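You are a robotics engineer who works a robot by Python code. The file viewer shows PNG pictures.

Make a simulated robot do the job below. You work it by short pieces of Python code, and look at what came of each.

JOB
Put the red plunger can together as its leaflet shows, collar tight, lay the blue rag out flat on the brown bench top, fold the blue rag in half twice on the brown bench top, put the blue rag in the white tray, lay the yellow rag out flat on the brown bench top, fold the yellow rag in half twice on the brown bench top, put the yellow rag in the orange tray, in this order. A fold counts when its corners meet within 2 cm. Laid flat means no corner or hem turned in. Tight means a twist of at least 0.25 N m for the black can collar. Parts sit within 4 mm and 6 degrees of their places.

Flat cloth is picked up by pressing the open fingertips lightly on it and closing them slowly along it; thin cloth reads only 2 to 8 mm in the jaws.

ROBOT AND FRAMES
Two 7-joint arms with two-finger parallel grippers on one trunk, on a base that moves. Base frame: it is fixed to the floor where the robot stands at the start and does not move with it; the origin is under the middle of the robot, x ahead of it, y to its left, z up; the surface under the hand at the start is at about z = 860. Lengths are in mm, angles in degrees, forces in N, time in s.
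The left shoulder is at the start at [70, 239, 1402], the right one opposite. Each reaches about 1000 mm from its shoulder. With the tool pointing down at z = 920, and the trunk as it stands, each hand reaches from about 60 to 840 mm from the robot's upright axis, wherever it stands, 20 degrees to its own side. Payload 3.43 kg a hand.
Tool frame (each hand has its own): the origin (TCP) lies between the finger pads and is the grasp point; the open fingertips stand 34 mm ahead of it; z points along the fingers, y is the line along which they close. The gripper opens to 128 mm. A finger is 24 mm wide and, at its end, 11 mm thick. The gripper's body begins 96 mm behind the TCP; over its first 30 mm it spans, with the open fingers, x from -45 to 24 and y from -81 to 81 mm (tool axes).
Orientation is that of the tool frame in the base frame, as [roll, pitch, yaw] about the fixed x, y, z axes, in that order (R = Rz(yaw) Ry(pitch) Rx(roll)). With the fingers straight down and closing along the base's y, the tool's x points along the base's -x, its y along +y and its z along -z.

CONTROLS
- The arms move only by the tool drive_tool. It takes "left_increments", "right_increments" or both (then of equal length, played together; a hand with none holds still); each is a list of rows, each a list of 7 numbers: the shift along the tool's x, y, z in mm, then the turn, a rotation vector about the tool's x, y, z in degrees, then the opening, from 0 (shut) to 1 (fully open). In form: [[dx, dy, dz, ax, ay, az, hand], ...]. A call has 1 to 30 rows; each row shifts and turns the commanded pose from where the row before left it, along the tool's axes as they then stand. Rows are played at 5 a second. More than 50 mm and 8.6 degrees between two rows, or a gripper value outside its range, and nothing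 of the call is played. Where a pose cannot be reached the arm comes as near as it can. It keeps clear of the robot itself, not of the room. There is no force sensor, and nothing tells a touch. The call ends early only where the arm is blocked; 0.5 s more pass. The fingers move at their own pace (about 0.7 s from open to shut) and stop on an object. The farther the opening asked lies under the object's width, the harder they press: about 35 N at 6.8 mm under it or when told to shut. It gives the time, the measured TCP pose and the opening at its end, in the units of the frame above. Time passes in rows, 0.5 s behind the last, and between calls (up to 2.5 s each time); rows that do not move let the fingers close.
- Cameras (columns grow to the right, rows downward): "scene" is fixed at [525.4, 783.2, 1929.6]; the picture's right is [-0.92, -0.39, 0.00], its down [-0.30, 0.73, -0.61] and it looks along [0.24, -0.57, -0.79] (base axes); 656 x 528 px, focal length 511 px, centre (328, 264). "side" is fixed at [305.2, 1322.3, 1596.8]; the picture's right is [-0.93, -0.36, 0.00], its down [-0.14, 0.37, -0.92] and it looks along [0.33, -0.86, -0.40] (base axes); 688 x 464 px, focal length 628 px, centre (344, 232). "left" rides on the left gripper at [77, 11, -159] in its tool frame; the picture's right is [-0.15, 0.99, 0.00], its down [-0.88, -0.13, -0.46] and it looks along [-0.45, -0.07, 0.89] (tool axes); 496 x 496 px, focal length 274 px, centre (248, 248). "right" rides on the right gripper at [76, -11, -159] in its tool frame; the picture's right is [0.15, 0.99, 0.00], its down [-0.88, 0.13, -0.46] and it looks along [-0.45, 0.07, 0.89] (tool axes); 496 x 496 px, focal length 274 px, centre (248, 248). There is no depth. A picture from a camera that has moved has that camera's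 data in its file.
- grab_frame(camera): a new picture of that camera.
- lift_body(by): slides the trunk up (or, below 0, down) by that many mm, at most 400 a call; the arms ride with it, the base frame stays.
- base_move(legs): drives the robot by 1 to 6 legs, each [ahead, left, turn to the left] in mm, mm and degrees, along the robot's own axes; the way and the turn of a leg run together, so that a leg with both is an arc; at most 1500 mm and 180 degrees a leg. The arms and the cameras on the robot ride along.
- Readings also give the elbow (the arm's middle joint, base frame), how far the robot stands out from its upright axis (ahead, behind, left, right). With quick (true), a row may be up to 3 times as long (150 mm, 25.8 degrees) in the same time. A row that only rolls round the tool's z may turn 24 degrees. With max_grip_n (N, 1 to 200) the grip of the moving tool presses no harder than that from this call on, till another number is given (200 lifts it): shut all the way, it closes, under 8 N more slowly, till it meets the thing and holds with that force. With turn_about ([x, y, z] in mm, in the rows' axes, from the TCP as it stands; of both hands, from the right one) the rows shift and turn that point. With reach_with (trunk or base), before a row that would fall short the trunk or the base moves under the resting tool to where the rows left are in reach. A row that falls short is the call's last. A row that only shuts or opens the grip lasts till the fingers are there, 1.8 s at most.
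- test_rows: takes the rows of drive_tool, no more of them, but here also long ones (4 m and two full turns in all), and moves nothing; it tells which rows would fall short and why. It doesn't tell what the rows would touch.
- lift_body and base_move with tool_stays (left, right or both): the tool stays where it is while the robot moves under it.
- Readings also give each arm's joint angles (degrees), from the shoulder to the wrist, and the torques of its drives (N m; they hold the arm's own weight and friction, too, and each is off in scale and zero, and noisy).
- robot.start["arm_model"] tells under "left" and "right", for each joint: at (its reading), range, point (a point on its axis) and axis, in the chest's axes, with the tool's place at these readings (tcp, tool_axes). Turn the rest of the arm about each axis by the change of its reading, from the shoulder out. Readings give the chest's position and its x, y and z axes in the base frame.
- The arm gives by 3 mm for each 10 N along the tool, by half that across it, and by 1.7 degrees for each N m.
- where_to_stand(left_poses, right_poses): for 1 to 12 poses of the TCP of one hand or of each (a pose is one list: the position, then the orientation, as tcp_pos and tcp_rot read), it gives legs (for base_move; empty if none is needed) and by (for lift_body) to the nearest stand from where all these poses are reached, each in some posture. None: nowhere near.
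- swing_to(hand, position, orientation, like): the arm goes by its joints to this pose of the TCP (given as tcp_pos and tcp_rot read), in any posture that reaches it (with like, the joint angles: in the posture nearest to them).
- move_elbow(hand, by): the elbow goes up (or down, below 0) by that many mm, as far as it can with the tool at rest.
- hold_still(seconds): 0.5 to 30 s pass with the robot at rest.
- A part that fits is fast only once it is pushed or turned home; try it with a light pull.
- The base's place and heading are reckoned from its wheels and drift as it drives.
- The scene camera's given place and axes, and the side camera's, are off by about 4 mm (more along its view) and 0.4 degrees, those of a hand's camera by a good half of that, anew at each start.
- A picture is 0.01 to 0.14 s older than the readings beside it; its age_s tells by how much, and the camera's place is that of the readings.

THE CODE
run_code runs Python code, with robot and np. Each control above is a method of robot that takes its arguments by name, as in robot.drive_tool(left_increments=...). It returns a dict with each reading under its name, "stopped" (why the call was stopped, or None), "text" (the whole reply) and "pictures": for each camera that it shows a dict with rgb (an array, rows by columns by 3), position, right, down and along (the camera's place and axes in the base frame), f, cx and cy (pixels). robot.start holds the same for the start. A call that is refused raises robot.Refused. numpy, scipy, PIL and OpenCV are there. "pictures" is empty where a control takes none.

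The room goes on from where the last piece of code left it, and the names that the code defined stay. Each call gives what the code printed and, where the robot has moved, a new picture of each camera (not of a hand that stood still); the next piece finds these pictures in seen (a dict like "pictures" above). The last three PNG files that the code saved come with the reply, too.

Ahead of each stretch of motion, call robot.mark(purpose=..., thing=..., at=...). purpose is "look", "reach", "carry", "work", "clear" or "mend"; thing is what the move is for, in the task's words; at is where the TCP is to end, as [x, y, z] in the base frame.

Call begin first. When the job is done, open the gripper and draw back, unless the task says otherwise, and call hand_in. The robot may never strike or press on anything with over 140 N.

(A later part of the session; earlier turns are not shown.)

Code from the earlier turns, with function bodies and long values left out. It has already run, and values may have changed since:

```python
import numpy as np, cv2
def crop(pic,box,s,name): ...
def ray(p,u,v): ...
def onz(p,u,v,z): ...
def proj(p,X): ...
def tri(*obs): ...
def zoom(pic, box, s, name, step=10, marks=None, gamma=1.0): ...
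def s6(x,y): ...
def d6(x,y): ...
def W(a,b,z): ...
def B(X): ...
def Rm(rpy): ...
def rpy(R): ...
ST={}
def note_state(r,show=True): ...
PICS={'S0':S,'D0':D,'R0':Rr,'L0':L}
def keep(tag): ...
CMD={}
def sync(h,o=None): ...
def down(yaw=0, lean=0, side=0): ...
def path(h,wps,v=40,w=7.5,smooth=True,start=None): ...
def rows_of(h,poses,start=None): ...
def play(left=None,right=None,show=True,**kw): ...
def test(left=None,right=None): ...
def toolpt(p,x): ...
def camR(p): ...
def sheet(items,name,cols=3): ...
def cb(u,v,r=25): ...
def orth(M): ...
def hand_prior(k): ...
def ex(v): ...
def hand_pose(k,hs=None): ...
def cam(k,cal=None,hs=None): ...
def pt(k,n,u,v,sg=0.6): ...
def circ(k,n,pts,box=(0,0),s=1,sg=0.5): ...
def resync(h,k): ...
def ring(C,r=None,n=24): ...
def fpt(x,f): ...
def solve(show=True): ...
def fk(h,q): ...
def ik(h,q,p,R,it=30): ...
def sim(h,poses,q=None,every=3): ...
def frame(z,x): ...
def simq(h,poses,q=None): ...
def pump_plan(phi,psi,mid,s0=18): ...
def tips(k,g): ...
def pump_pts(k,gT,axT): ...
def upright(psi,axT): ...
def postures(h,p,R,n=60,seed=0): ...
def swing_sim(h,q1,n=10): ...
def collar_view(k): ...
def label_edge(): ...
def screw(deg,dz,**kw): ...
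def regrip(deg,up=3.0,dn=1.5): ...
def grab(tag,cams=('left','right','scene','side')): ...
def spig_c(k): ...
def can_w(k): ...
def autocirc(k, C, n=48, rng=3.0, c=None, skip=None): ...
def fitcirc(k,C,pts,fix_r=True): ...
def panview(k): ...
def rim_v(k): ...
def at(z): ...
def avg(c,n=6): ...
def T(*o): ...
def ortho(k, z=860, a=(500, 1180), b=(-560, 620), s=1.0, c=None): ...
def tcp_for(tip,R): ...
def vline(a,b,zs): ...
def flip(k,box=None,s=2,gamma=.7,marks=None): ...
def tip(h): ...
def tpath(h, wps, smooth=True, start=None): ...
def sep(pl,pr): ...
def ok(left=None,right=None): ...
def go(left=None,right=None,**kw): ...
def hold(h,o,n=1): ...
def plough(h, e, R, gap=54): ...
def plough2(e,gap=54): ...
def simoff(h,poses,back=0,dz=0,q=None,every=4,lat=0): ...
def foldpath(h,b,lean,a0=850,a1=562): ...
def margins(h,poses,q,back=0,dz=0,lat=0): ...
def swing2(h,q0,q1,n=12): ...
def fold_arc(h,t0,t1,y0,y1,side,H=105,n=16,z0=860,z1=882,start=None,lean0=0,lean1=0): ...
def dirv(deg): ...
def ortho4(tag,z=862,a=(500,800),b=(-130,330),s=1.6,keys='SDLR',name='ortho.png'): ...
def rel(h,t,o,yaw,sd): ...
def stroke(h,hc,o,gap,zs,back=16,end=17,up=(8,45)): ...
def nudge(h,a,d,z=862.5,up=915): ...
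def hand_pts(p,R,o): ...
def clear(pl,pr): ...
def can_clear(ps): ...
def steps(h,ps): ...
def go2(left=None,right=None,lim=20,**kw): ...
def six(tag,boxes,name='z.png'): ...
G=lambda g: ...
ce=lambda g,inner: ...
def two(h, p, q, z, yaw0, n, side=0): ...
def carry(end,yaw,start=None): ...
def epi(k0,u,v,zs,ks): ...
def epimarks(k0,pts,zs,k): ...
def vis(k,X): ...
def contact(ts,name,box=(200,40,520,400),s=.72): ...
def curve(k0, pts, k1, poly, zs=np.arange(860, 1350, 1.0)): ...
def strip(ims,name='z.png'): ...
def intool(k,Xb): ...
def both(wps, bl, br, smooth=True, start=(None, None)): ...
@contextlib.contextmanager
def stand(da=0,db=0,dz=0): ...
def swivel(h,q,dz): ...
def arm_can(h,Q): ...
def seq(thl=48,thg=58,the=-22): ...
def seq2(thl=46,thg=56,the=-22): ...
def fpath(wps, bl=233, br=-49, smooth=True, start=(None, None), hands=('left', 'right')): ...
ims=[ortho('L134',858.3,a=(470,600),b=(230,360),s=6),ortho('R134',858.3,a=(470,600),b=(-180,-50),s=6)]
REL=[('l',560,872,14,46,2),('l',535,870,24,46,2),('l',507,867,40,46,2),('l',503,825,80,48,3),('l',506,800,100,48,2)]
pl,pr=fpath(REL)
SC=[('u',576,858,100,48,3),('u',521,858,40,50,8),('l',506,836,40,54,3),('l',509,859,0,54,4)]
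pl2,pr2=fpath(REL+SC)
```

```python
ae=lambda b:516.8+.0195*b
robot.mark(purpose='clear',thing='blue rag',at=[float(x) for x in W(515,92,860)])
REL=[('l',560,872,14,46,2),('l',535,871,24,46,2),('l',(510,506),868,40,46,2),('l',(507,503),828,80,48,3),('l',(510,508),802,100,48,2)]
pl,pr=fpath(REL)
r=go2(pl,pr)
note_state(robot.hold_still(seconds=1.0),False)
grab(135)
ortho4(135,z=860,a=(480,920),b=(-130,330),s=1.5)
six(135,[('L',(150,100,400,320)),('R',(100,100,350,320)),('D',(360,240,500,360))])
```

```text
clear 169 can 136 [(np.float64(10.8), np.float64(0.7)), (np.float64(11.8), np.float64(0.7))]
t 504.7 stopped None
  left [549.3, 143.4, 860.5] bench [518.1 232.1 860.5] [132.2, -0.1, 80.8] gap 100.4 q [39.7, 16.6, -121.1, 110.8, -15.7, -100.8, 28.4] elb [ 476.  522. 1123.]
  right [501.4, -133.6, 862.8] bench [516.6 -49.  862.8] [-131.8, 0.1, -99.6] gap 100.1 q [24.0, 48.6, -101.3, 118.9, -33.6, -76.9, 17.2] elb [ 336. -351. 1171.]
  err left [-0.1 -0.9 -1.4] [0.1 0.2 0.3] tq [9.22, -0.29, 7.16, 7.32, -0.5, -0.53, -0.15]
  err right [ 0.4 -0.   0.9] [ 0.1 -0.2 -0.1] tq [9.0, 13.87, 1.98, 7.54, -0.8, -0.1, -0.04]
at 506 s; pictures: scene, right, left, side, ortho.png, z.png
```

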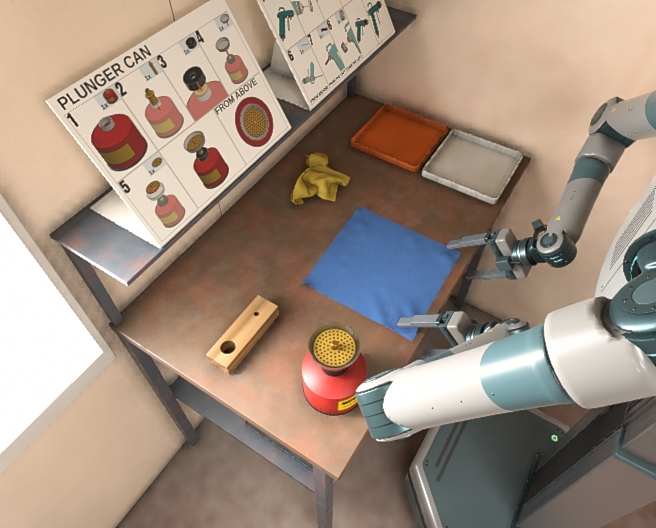

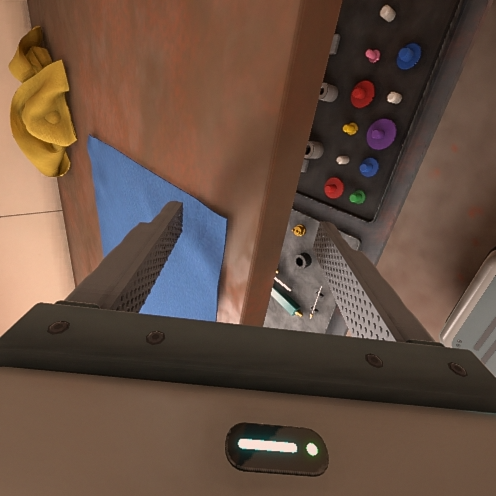

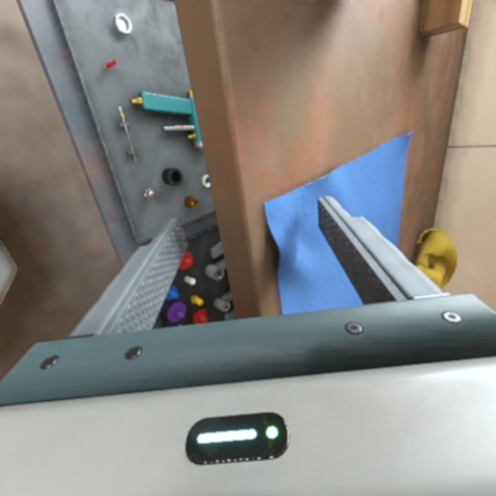

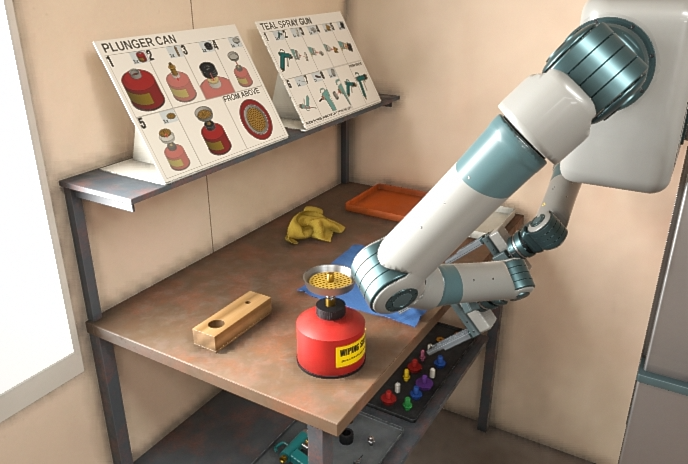

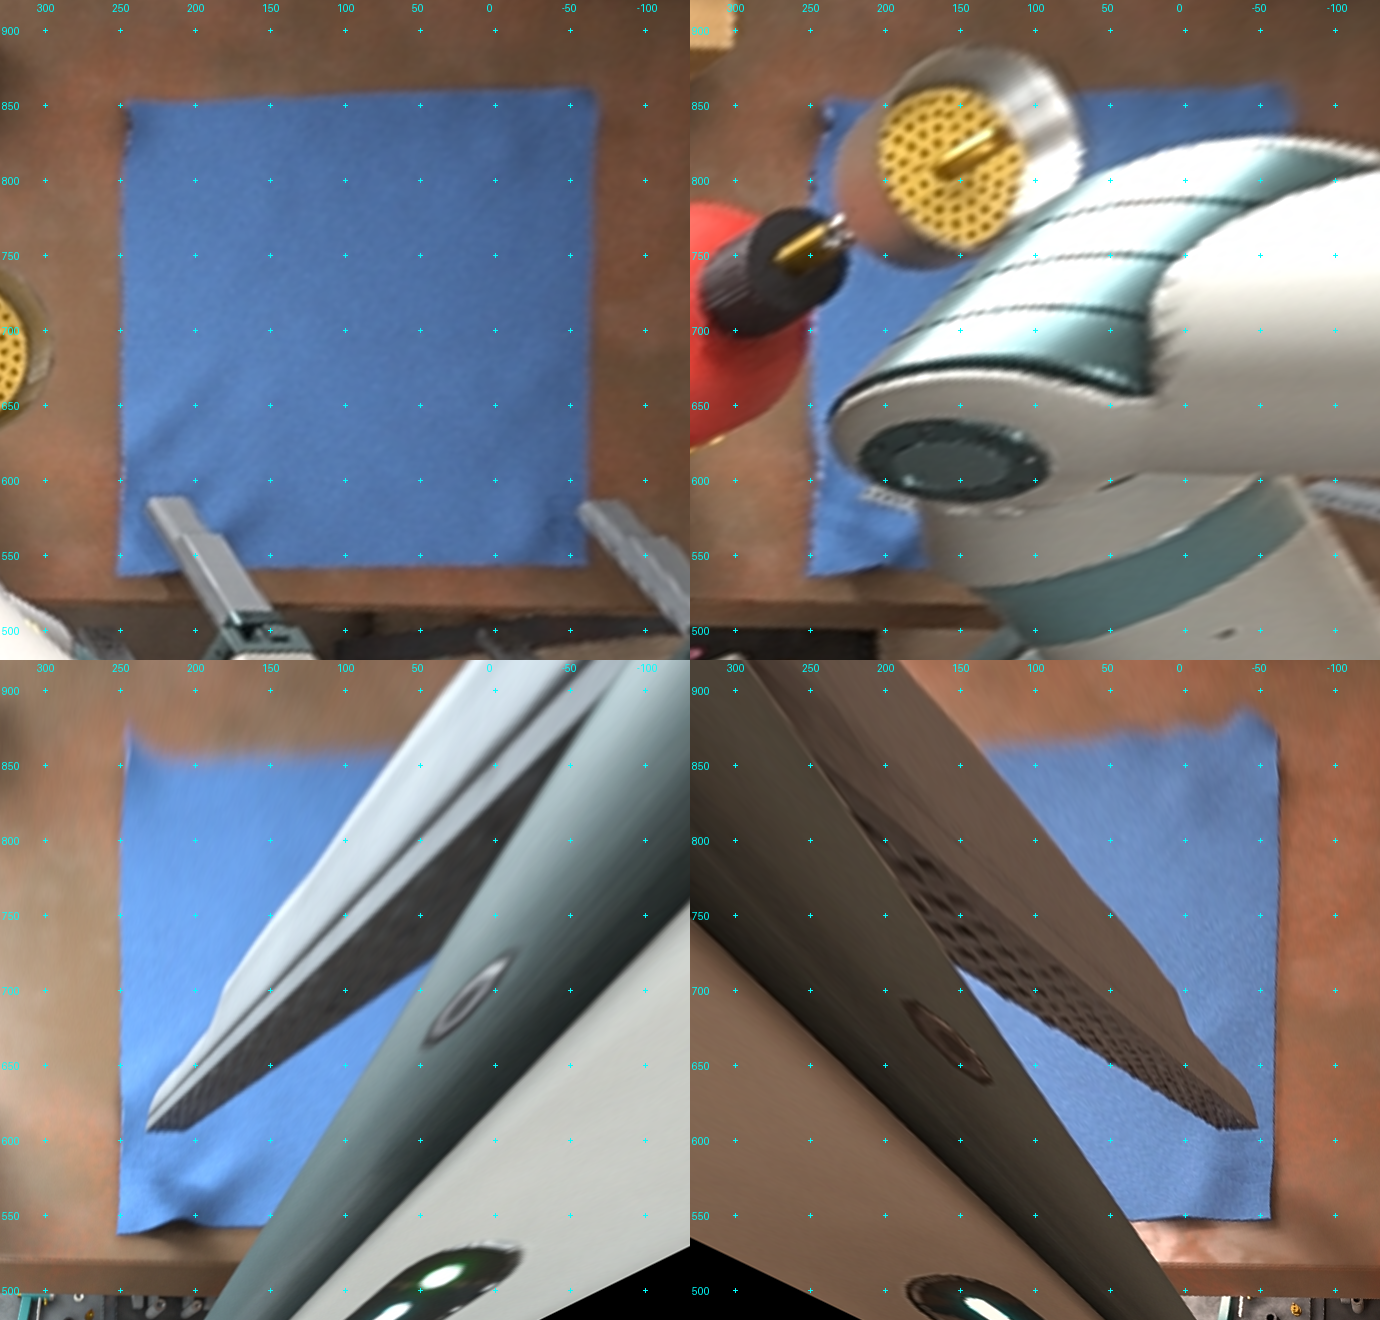

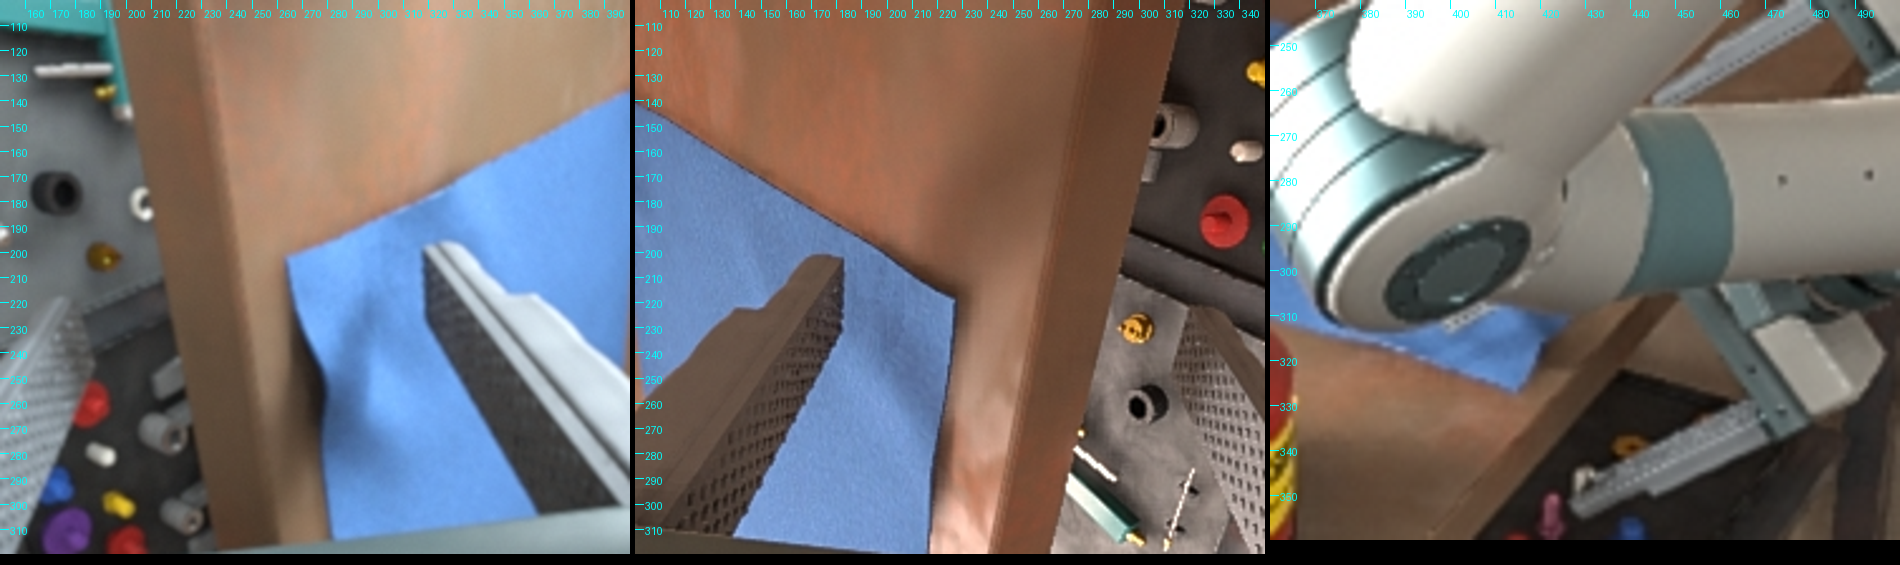

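```python
def lagged(ps,h,k=1):
    o=[CMD[h][2]]*k+[p[2] for p in ps]
    ps=list(ps)+[ps[-1]]*k
    return [(p,R,oo) for (p,R,_),oo in zip(ps,o)]
robot.mark(purpose='reach',thing='blue rag near corners',at=[float(x) for x in W(490,92,880)])
DR=[('u',(571,579),862,100,48,2),('u',(571,579),858,100,48,2),('u',(527,522),858,48,48,9)]
pl,pr=fpath(DR,236,-44)
pl=lagged(pl,'left');pr=lagged(pr,'right')
print([round(p[2]*128) for p in pl])
r=go2(pl,pr)
grab(136)
ortho4(136,z=860,a=(460,900),b=(-130,330),s=1.5)
six(136,[('L',(150,100,400,320)),('R',(100,100,350,320)),('D',(380,240,500,360))])
```

```text
[100, 100, 100, 100, 100, 94, 88, 83, 77, 71, 65, 60, 54, 48, 48]
clear 167 can 135 [(np.float64(7.9), np.float64(0.0)), (np.float64(7.9), np.float64(0.0))]
t 508.8 stopped None
  left [518.4, 151.4, 864.5] bench [486.3 234.9 864.5] [131.1, 0.1, 80.6] gap 49.6 q [35.0, 17.5, -120.0, 112.5, -21.4, -103.7, 25.8] elb [ 445.  533. 1105.]
  right [468.9, -122.1, 866.4] bench [482.6 -43.  866.4] [-131.1, 0.1, -99.8] gap 48.3 q [20.8, 48.4, -102.8, 120.6, -38.0, -80.3, 18.0] elb [ 322. -346. 1166.]
  err left [ 0.6 -1.1  1.6] [-0.1 -0.9  0.1] tq [5.17, 2.6, 3.75, 7.08, 0.83, 0.26, -0.16]
  err right [1.9 1.  3.5] [ 0.1 -0.9 -0.3] tq [3.52, 14.66, -1.5, 5.72, 0.78, 0.43, -0.07]
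at 509 s; pictures: scene, right, left, side, ortho.png, z.png
```

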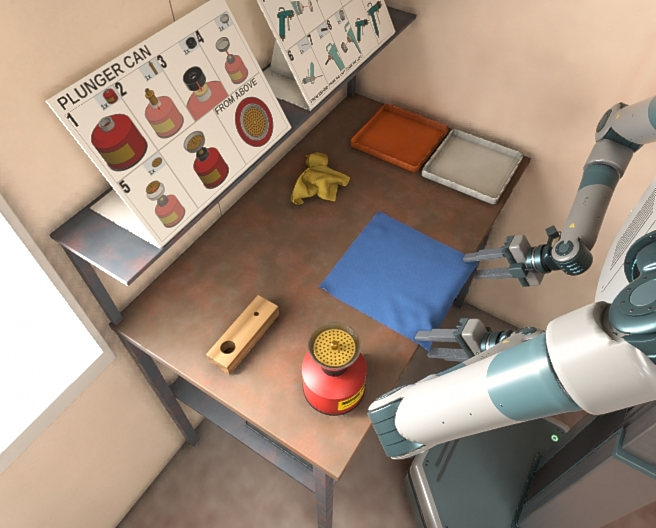

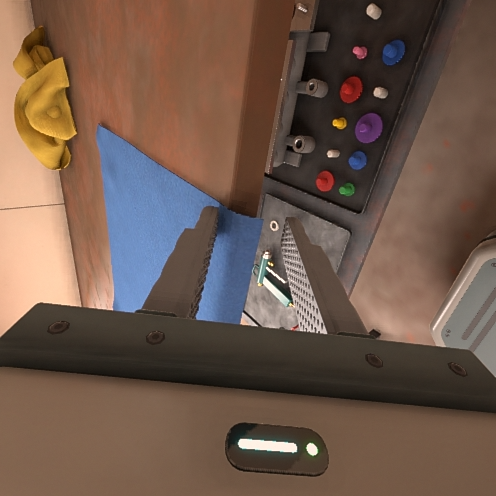

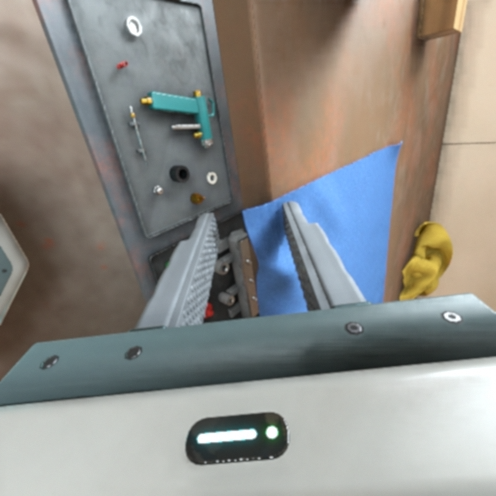

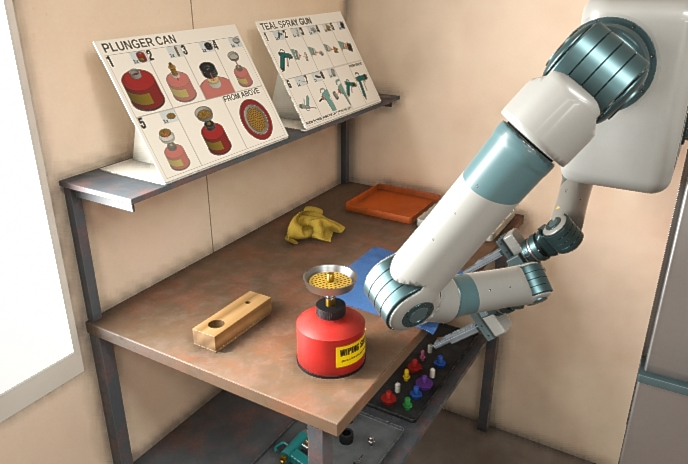

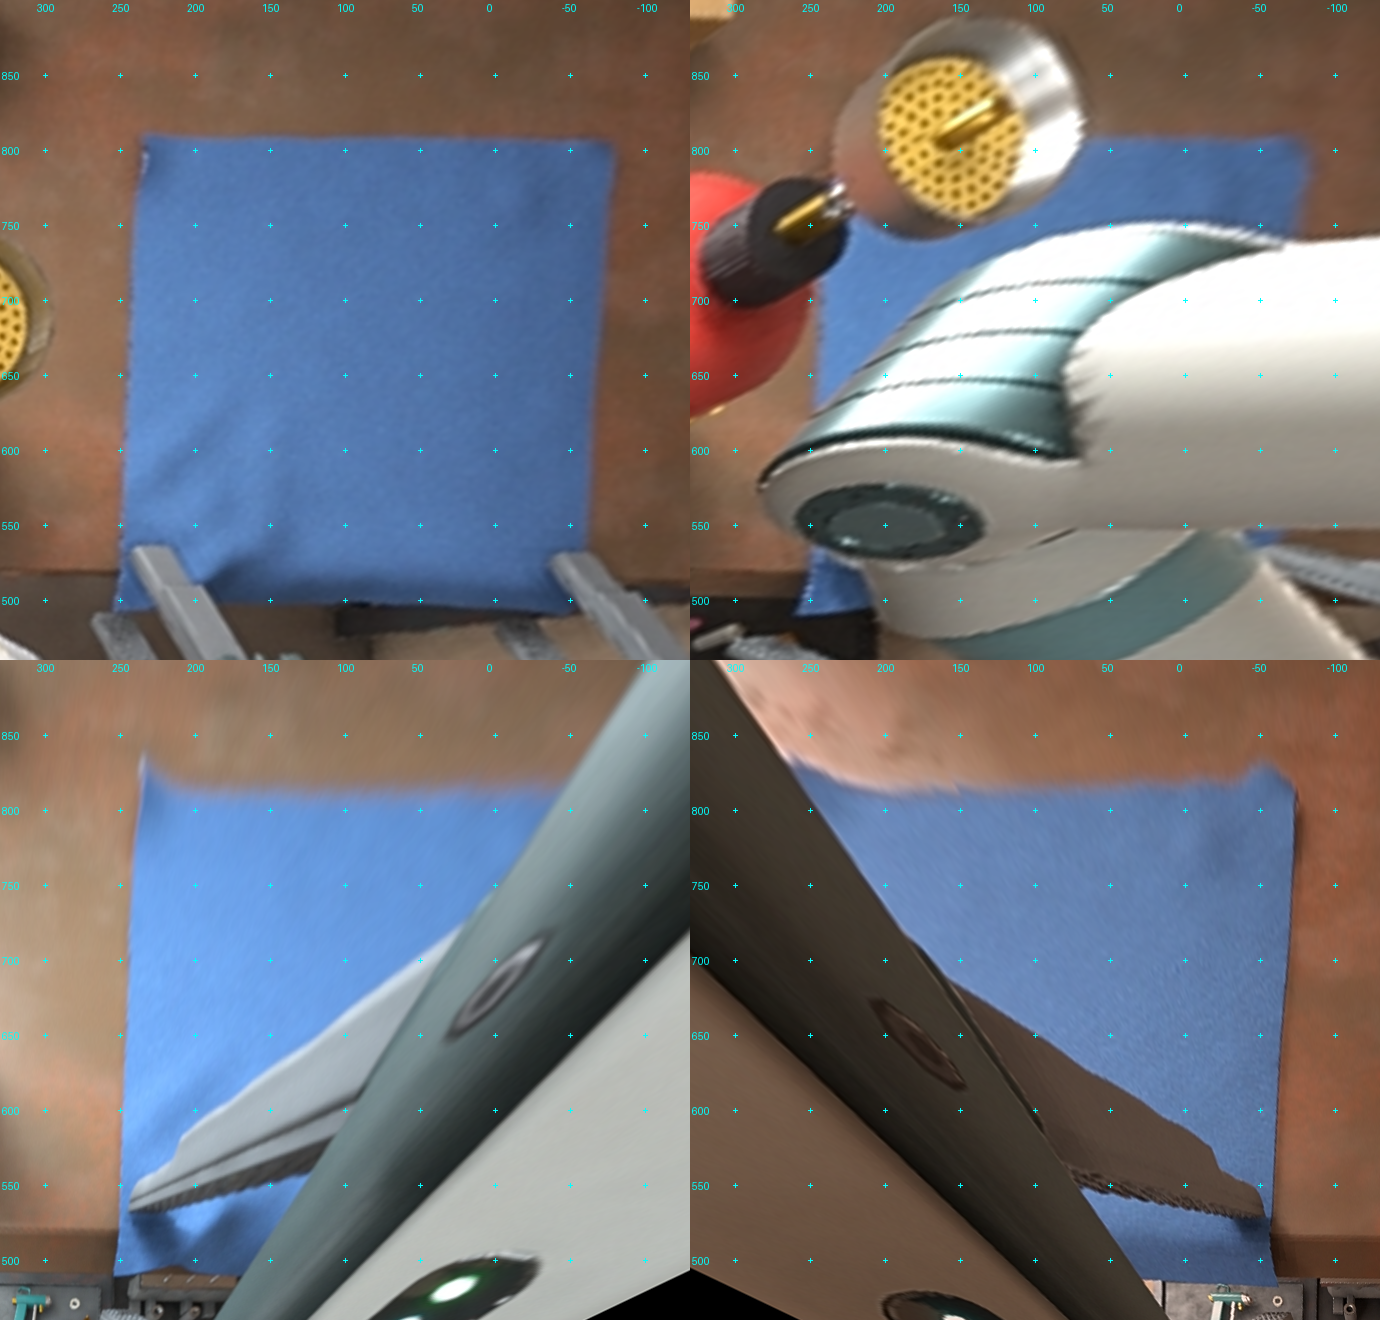

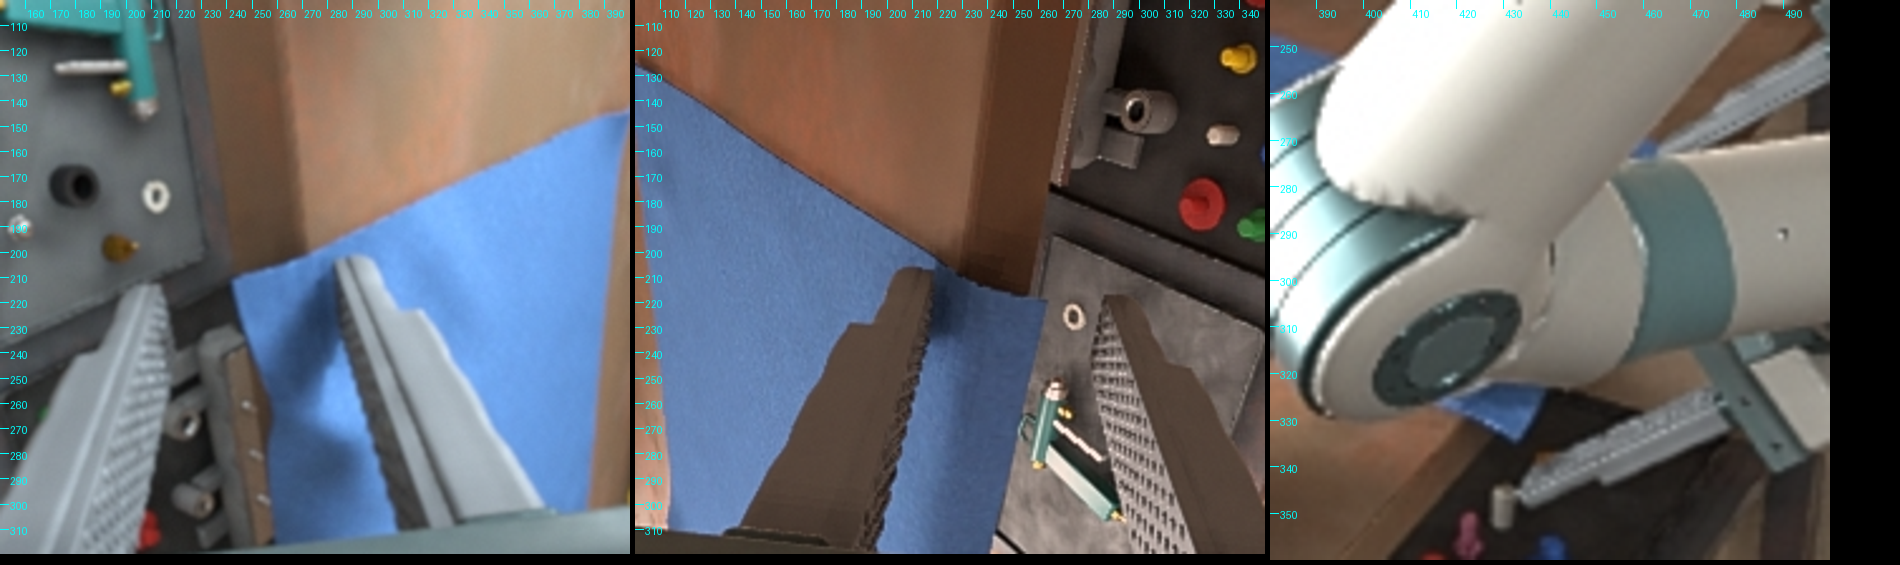

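```python
print(T(('L136',242,211),('D136',434,334.5)))
SC=[('u',(529,524),866,50,49,1),('l',(515,510),823,57,54,3),('l',(516,511),850,25,54,4),('l',(517,512),862,0,54,3)]
pl,pr=fpath(SC,236,-44)
pl=lagged(pl,'left');pr=lagged(pr,'right')
print([round(p[2]*128) for p in pl])
for h,p in(('left',pl),('right',pr)):
    Q,e,m=simq(h,p);print(h,e,m,arm_can(h,Q))
r=go2(pl,pr)
grab(137)
ortho4(137,z=860,a=(460,900),b=(-130,330),s=1.5)
six(137,[('L',(190,160,320,330)),('R',(190,160,320,330)),('D',(380,240,500,360))])
```

```text
(array([490.1, 254.5, 858.5]), [0.7, 0.7])
[48, 50, 52, 55, 57, 49, 41, 33, 25, 17, 8, 0, 0]
left 0.12107997010993901 [101.  40.  26.  31. 138.   8. 145.] 104
right 0.14851090900433422 [ 86.  70.  44.  23. 120.  33. 152.] 477
clear 167 can 142 [(np.float64(5.9), np.float64(1.7)), (np.float64(5.9), np.float64(1.7))]
t 512.1 stopped None
  left [525.7, 149.7, 884.9] bench [493.8 234.4 884.9] [125.4, 0.0, 80.6] gap 2.2 q [29.1, 19.9, -113.7, 113.0, -32.1, -103.7, 18.2] elb [ 409.  545. 1093.]
  right [472.3, -123.7, 882.6] bench [486.2 -44.1 882.6] [-126.3, 0.3, -99.6] gap 13.0 q [19.4, 48.8, -102.5, 121.3, -43.8, -82.2, 18.5] elb [ 312. -348. 1169.]
  err left [ 3.8 -1.6  2.3] [ 0.  -0.6  0.1] tq [4.72, 2.6, 3.48, 6.89, 0.39, -0.11, -0.2]
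  err right [ 1.3 -0.1  0. ] [ 0.3  0.3 -0.1] tq [6.7, 14.71, 1.08, 7.07, -0.86, -0.2, -0.04]
at 512 s; pictures: scene, right, left, side, ortho.png, z.png
```

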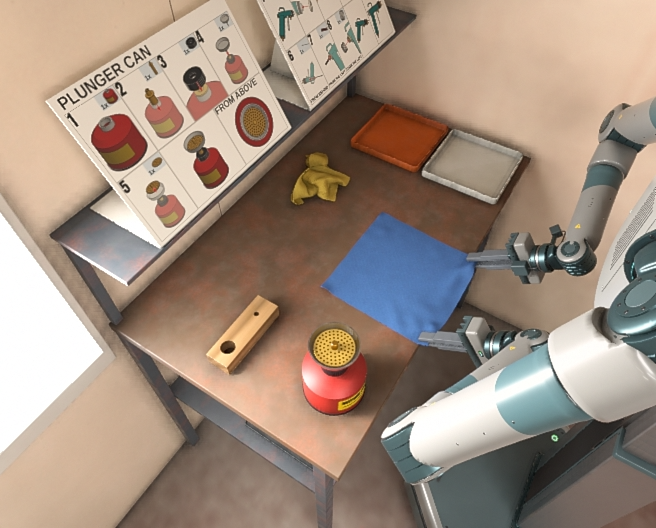

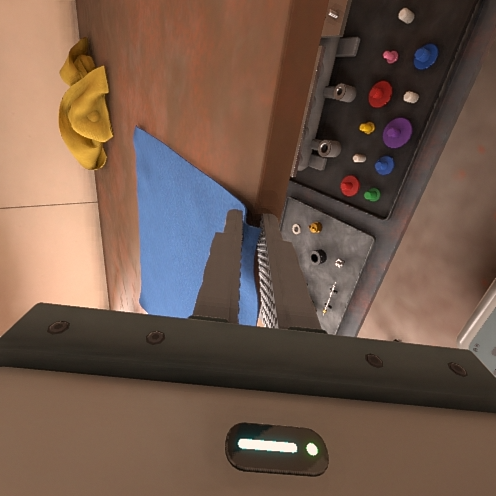

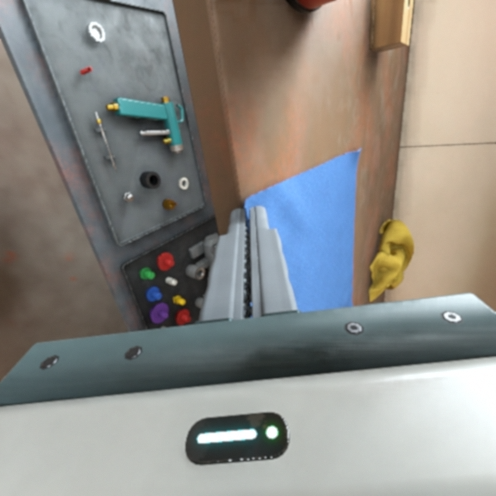

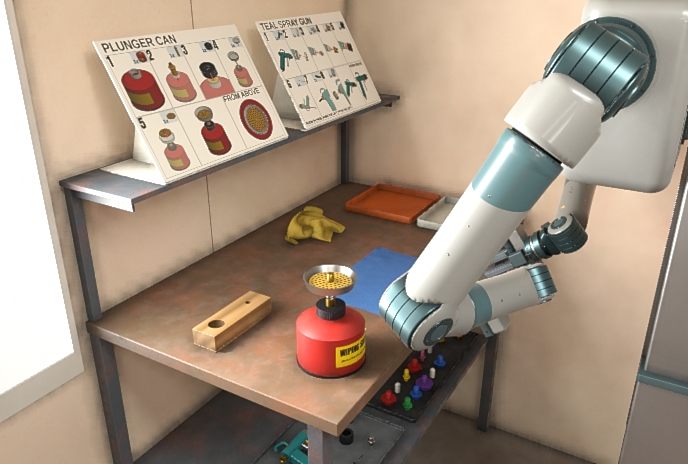

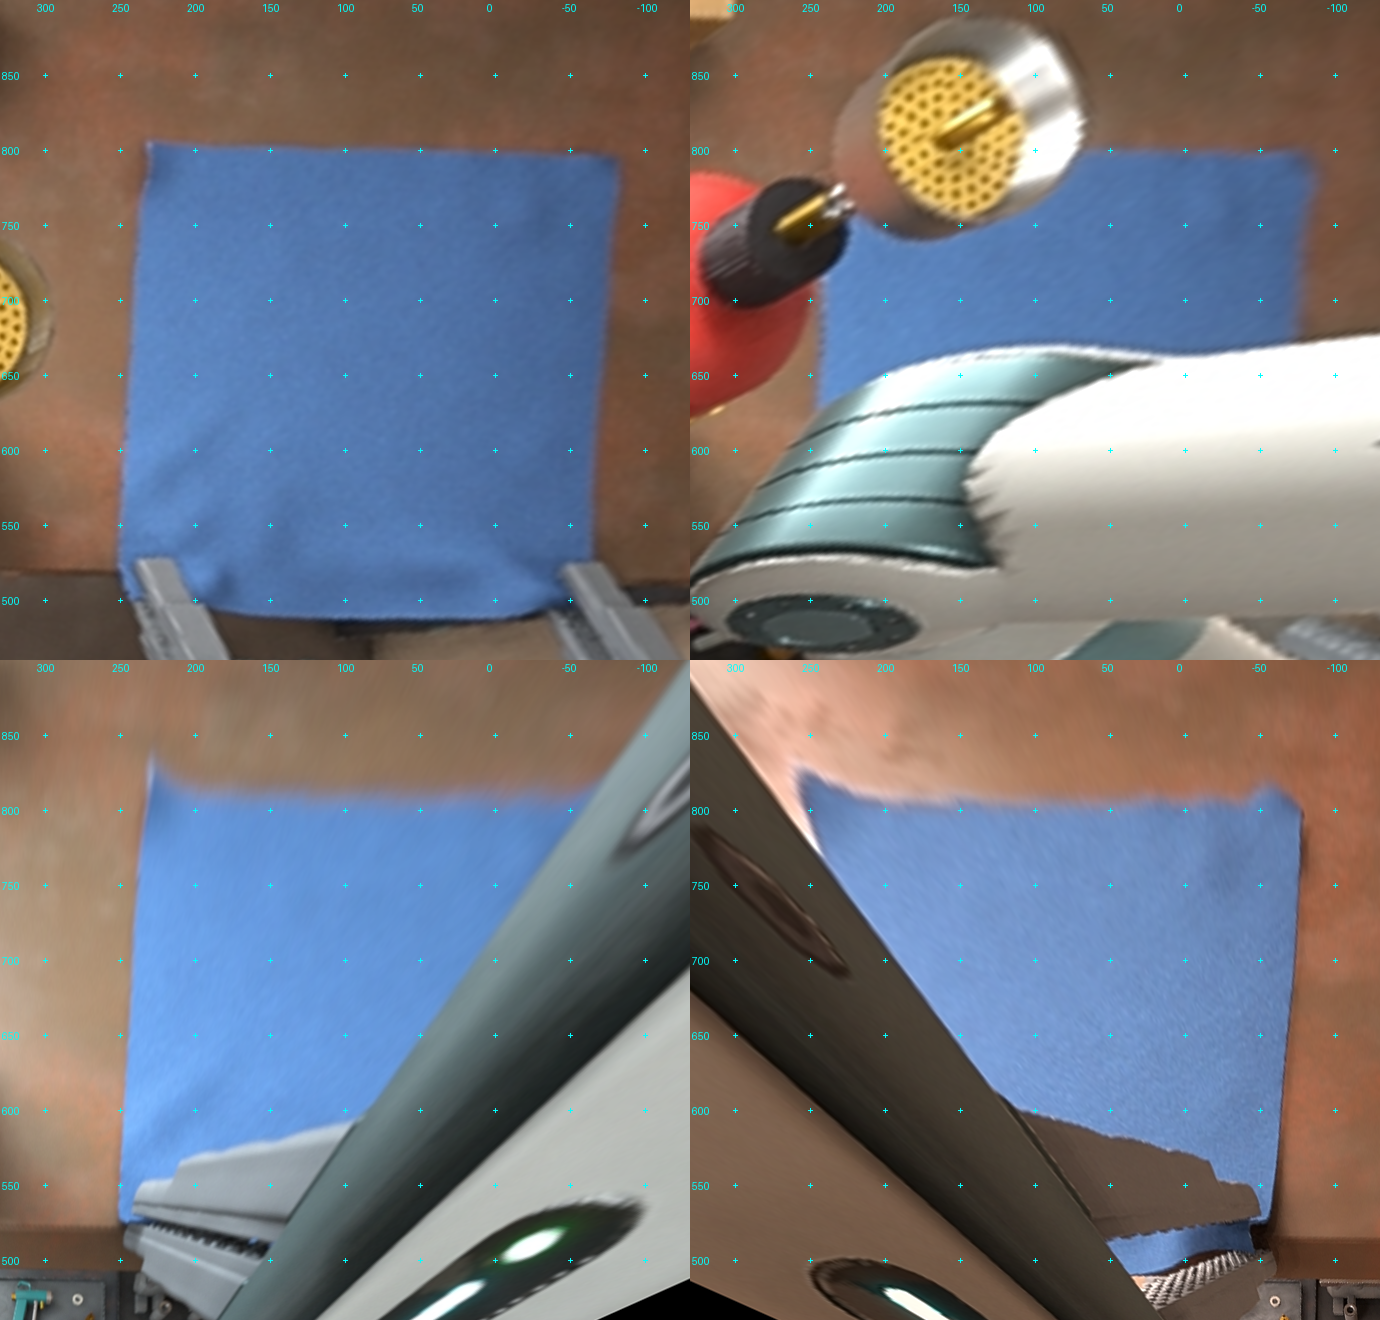

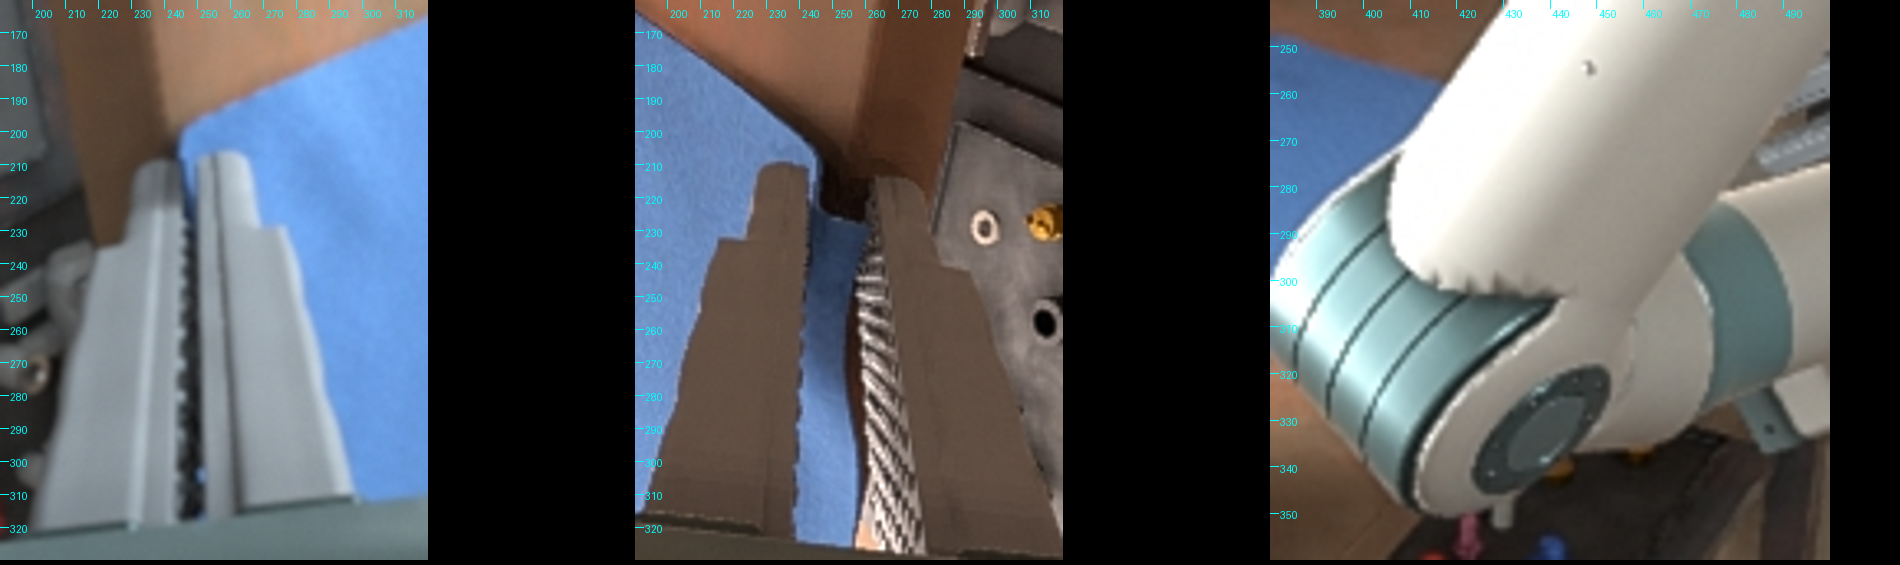

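```python
r=note_state(robot.hold_still(seconds=0.5))
grab(138)
six(138,[('L',(215,180,285,330)),('R',(215,180,290,330)),('S',(440,230,510,290)),('S',(400,310,470,370))])
print(ST['left_joint torques'],ST['right_joint torques'])
```

```text
t 512.6 stopped None
  left [525.5, 149.7, 884.9] bench [493.6 234.4 884.9] [125.4, 0.0, 80.6] gap 2.2 q [29.1, 19.9, -113.7, 113.0, -32.2, -103.7, 18.2] elb [ 409.  545. 1093.]
  right [472.2, -123.7, 882.7] bench [486.1 -44.1 882.7] [-126.3, 0.3, -99.6] gap 13.0 q [19.4, 48.8, -102.5, 121.3, -43.8, -82.2, 18.5] elb [ 312. -348. 1169.]
[5.1, 2.46, 3.47, 7.03, 0.45, -0.07, -0.17] [7.23, 14.15, 1.15, 6.73, -0.9, -0.12, 0.01]
at 513 s; pictures: scene, side, z.png
```

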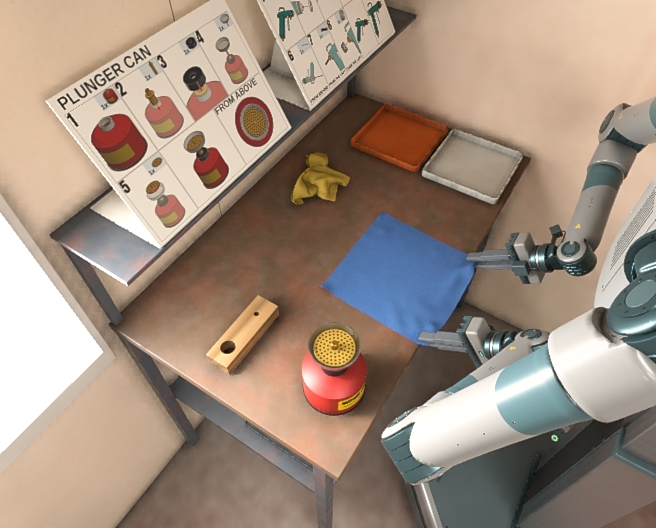

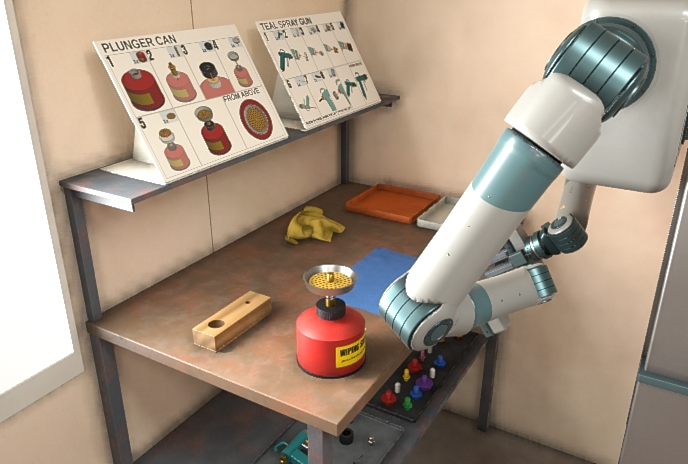

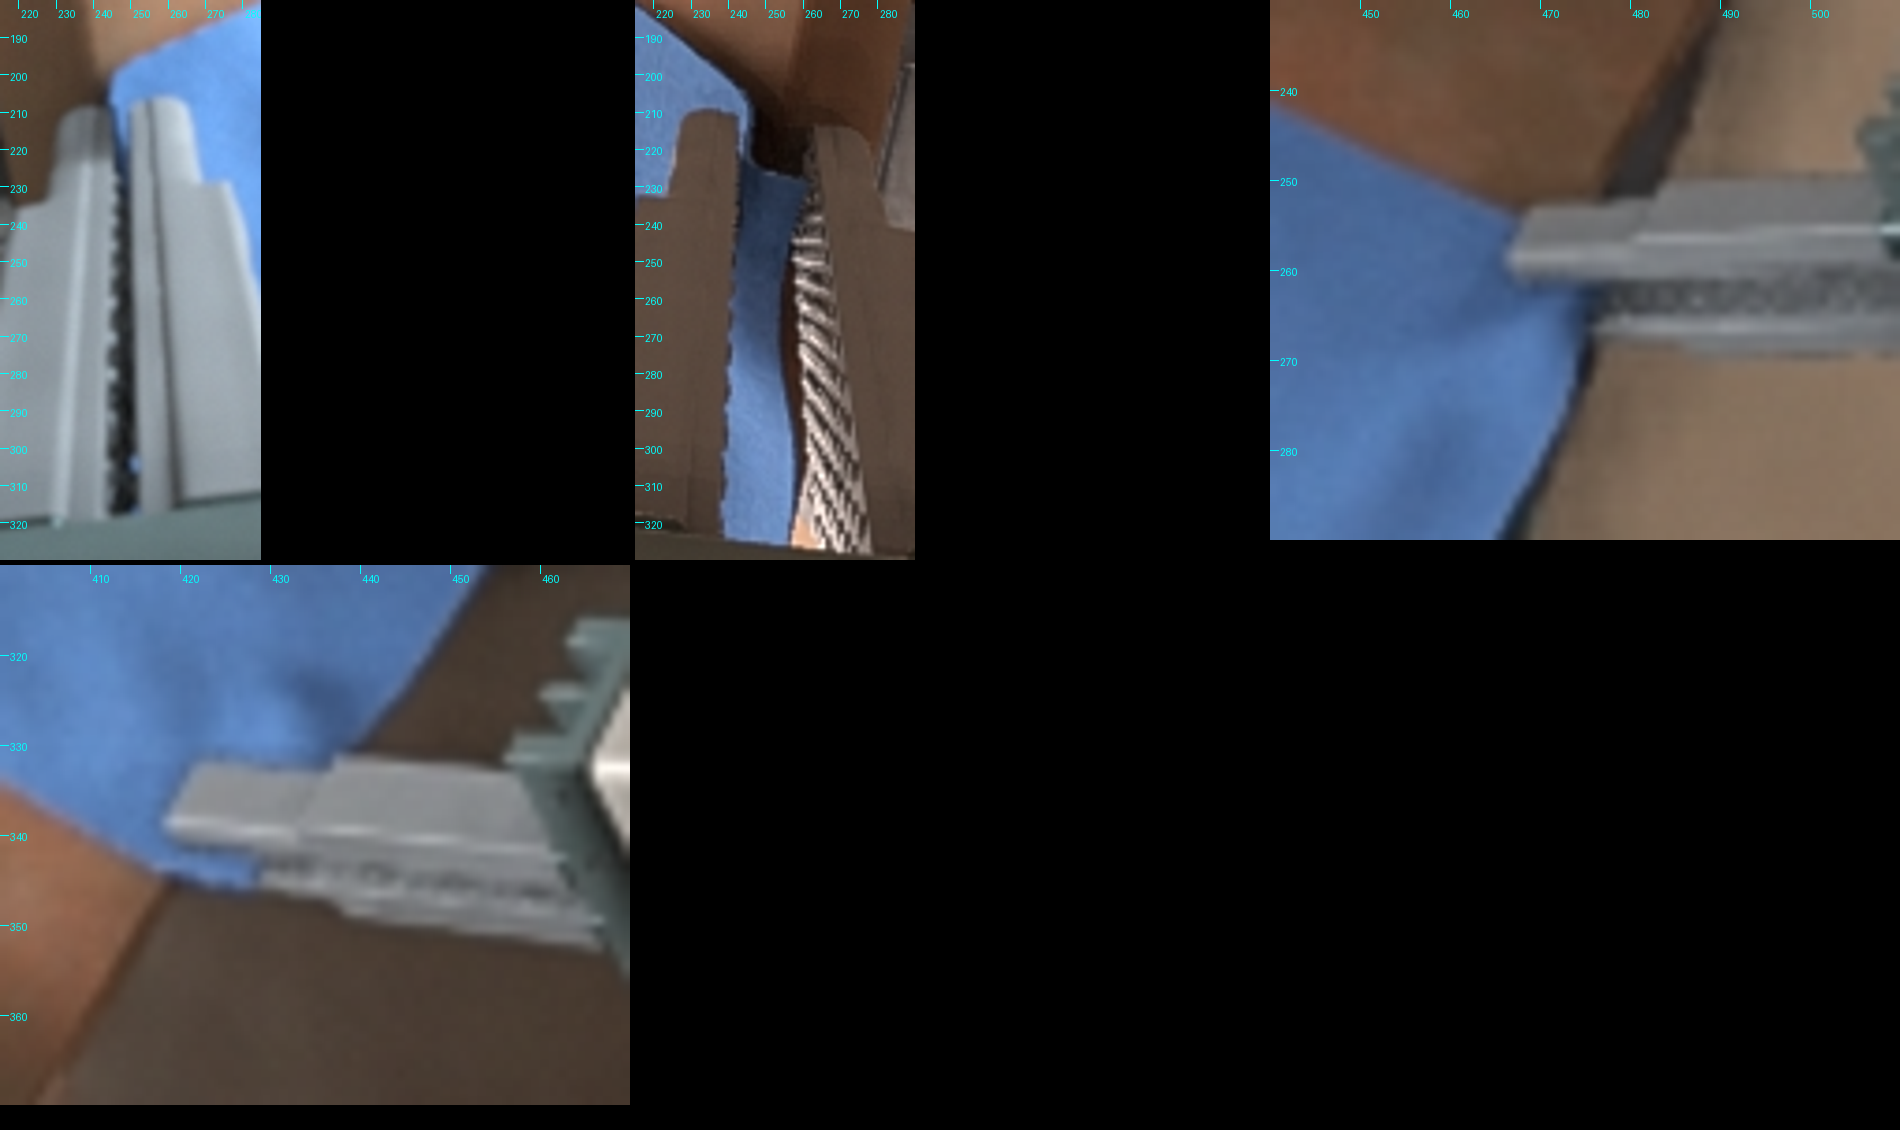

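```python
robot.mark(purpose='mend',thing='blue rag near right corner',at=[float(x) for x in W(484,-44,900)])
_,pr=fpath([('l',509,858,24,54,2),('l',503,870,28,54,3)],236,-44)
r=go2(None,pr)
grab(139)
six(139,[('R',(190,170,310,330)),('S',(440,230,510,290))])
```

```text
clear 167 can 155 [(np.float64(4.8), np.float64(0.0))]
t 514.2 stopped None
  left [525.4, 149.8, 884.9] bench [493.5 234.5 884.9] [125.4, 0.0, 80.6] gap 2.2 q [29.1, 19.9, -113.7, 112.9, -32.2, -103.7, 18.3] elb [ 409.  545. 1093.]
  right [470.5, -124.3, 901.5] bench [484.6 -44.9 901.5] [-126.1, 0.1, -99.5] gap 28.2 q [20.2, 49.6, -103.1, 124.3, -43.6, -83.9, 17.1] elb [ 314. -353. 1172.]
  err right [ 0.8 -0.9  0.2] [0.1 0.1 0. ] tq [6.35, 14.68, 1.02, 7.39, -0.92, -0.21, -0.1]
at 514 s; pictures: scene, right, side, z.png
```

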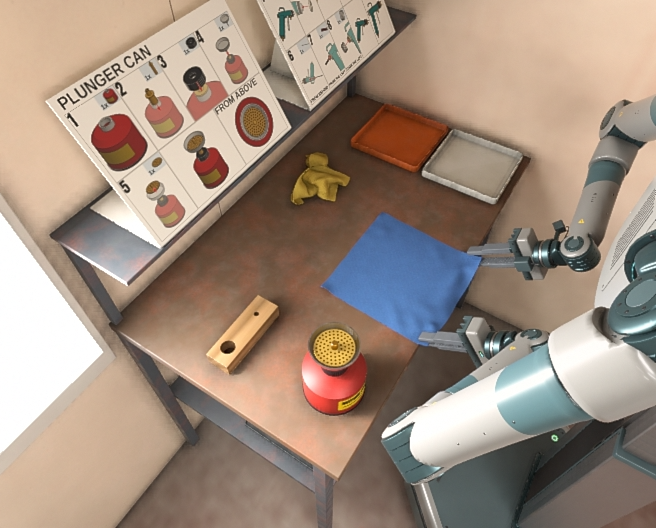

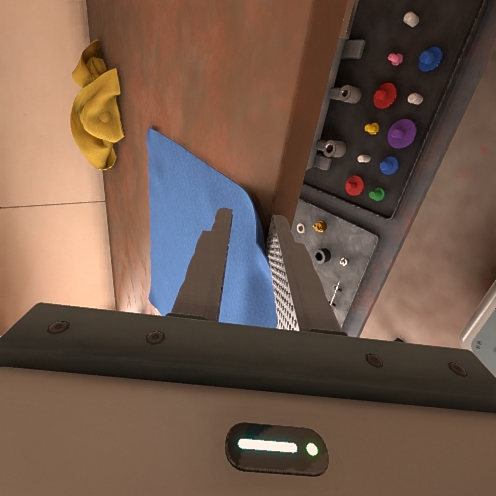

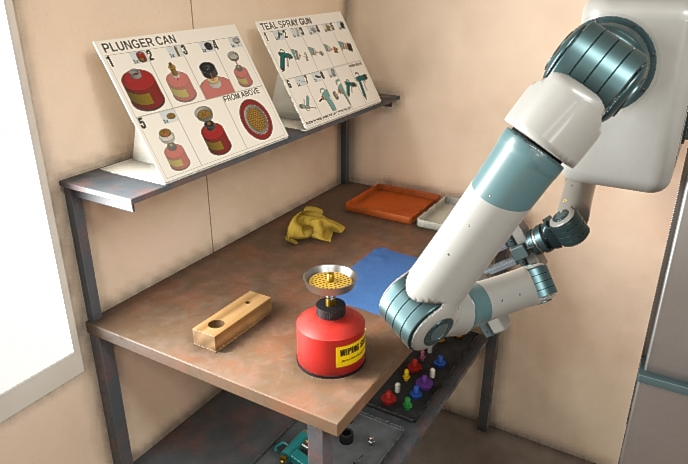

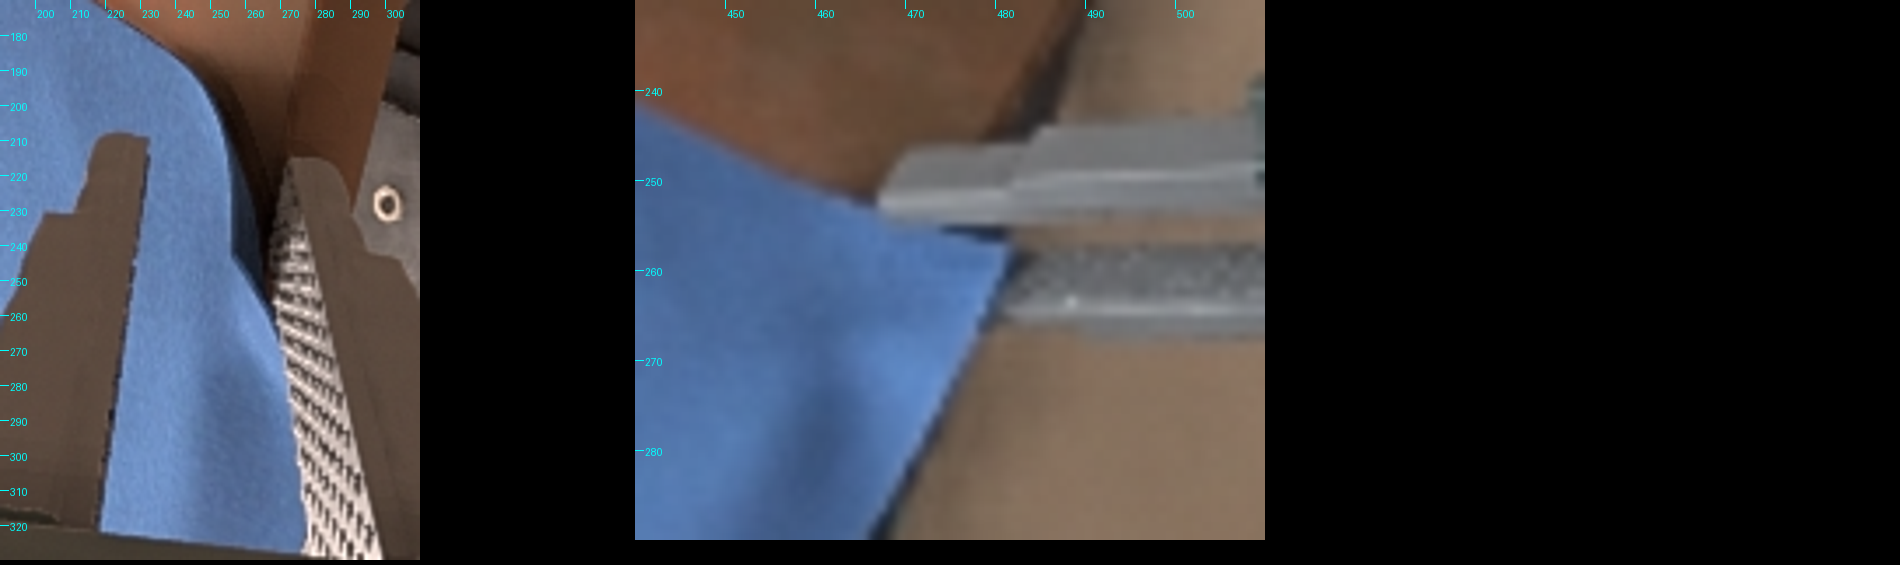

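```python
X,e=T(('R139',256,243),('S139',481.5,256.5));print(X,e,intool('R139',X))
_,pr=fpath([('l',505,871,12,54,2),('l',506,872,0,54,2)],236,-45)
r=go2(None,lagged(pr,'right'))
grab(140)
six(140,[('R',(190,170,310,330)),('S',(440,230,510,290)),('L',(190,170,310,330)),('S',(400,310,470,370))])
ortho4(140,z=860,a=(460,900),b=(-130,330),s=1.5,keys='SR')
```

```text
[488.9 -45.8 894.5] [0.7, 0.7] [  0.4   2.7 -26.7]
clear 168 can 155 [(np.float64(3.1), np.float64(0.0))]
t 515.5 stopped None
  left [525.4, 149.7, 884.9] bench [493.5 234.4 884.9] [125.4, 0.0, 80.6] gap 2.2 q [29.1, 19.9, -113.7, 112.9, -32.2, -103.7, 18.3] elb [ 409.  545. 1093.]
  right [465.5, -124.0, 893.9] bench [479.6 -45.5 893.9] [-126.2, 0.2, -99.5] gap 1.7 q [19.4, 49.4, -103.2, 123.0, -44.4, -83.4, 18.1] elb [ 311. -352. 1168.]
  err right [ 0.6 -0.5  1.3] [0.2 0.2 0. ] tq [5.93, 15.35, 1.33, 7.09, -0.92, -0.03, 0.04]
at 515 s; pictures: scene, right, side, z.png, ortho.png
```

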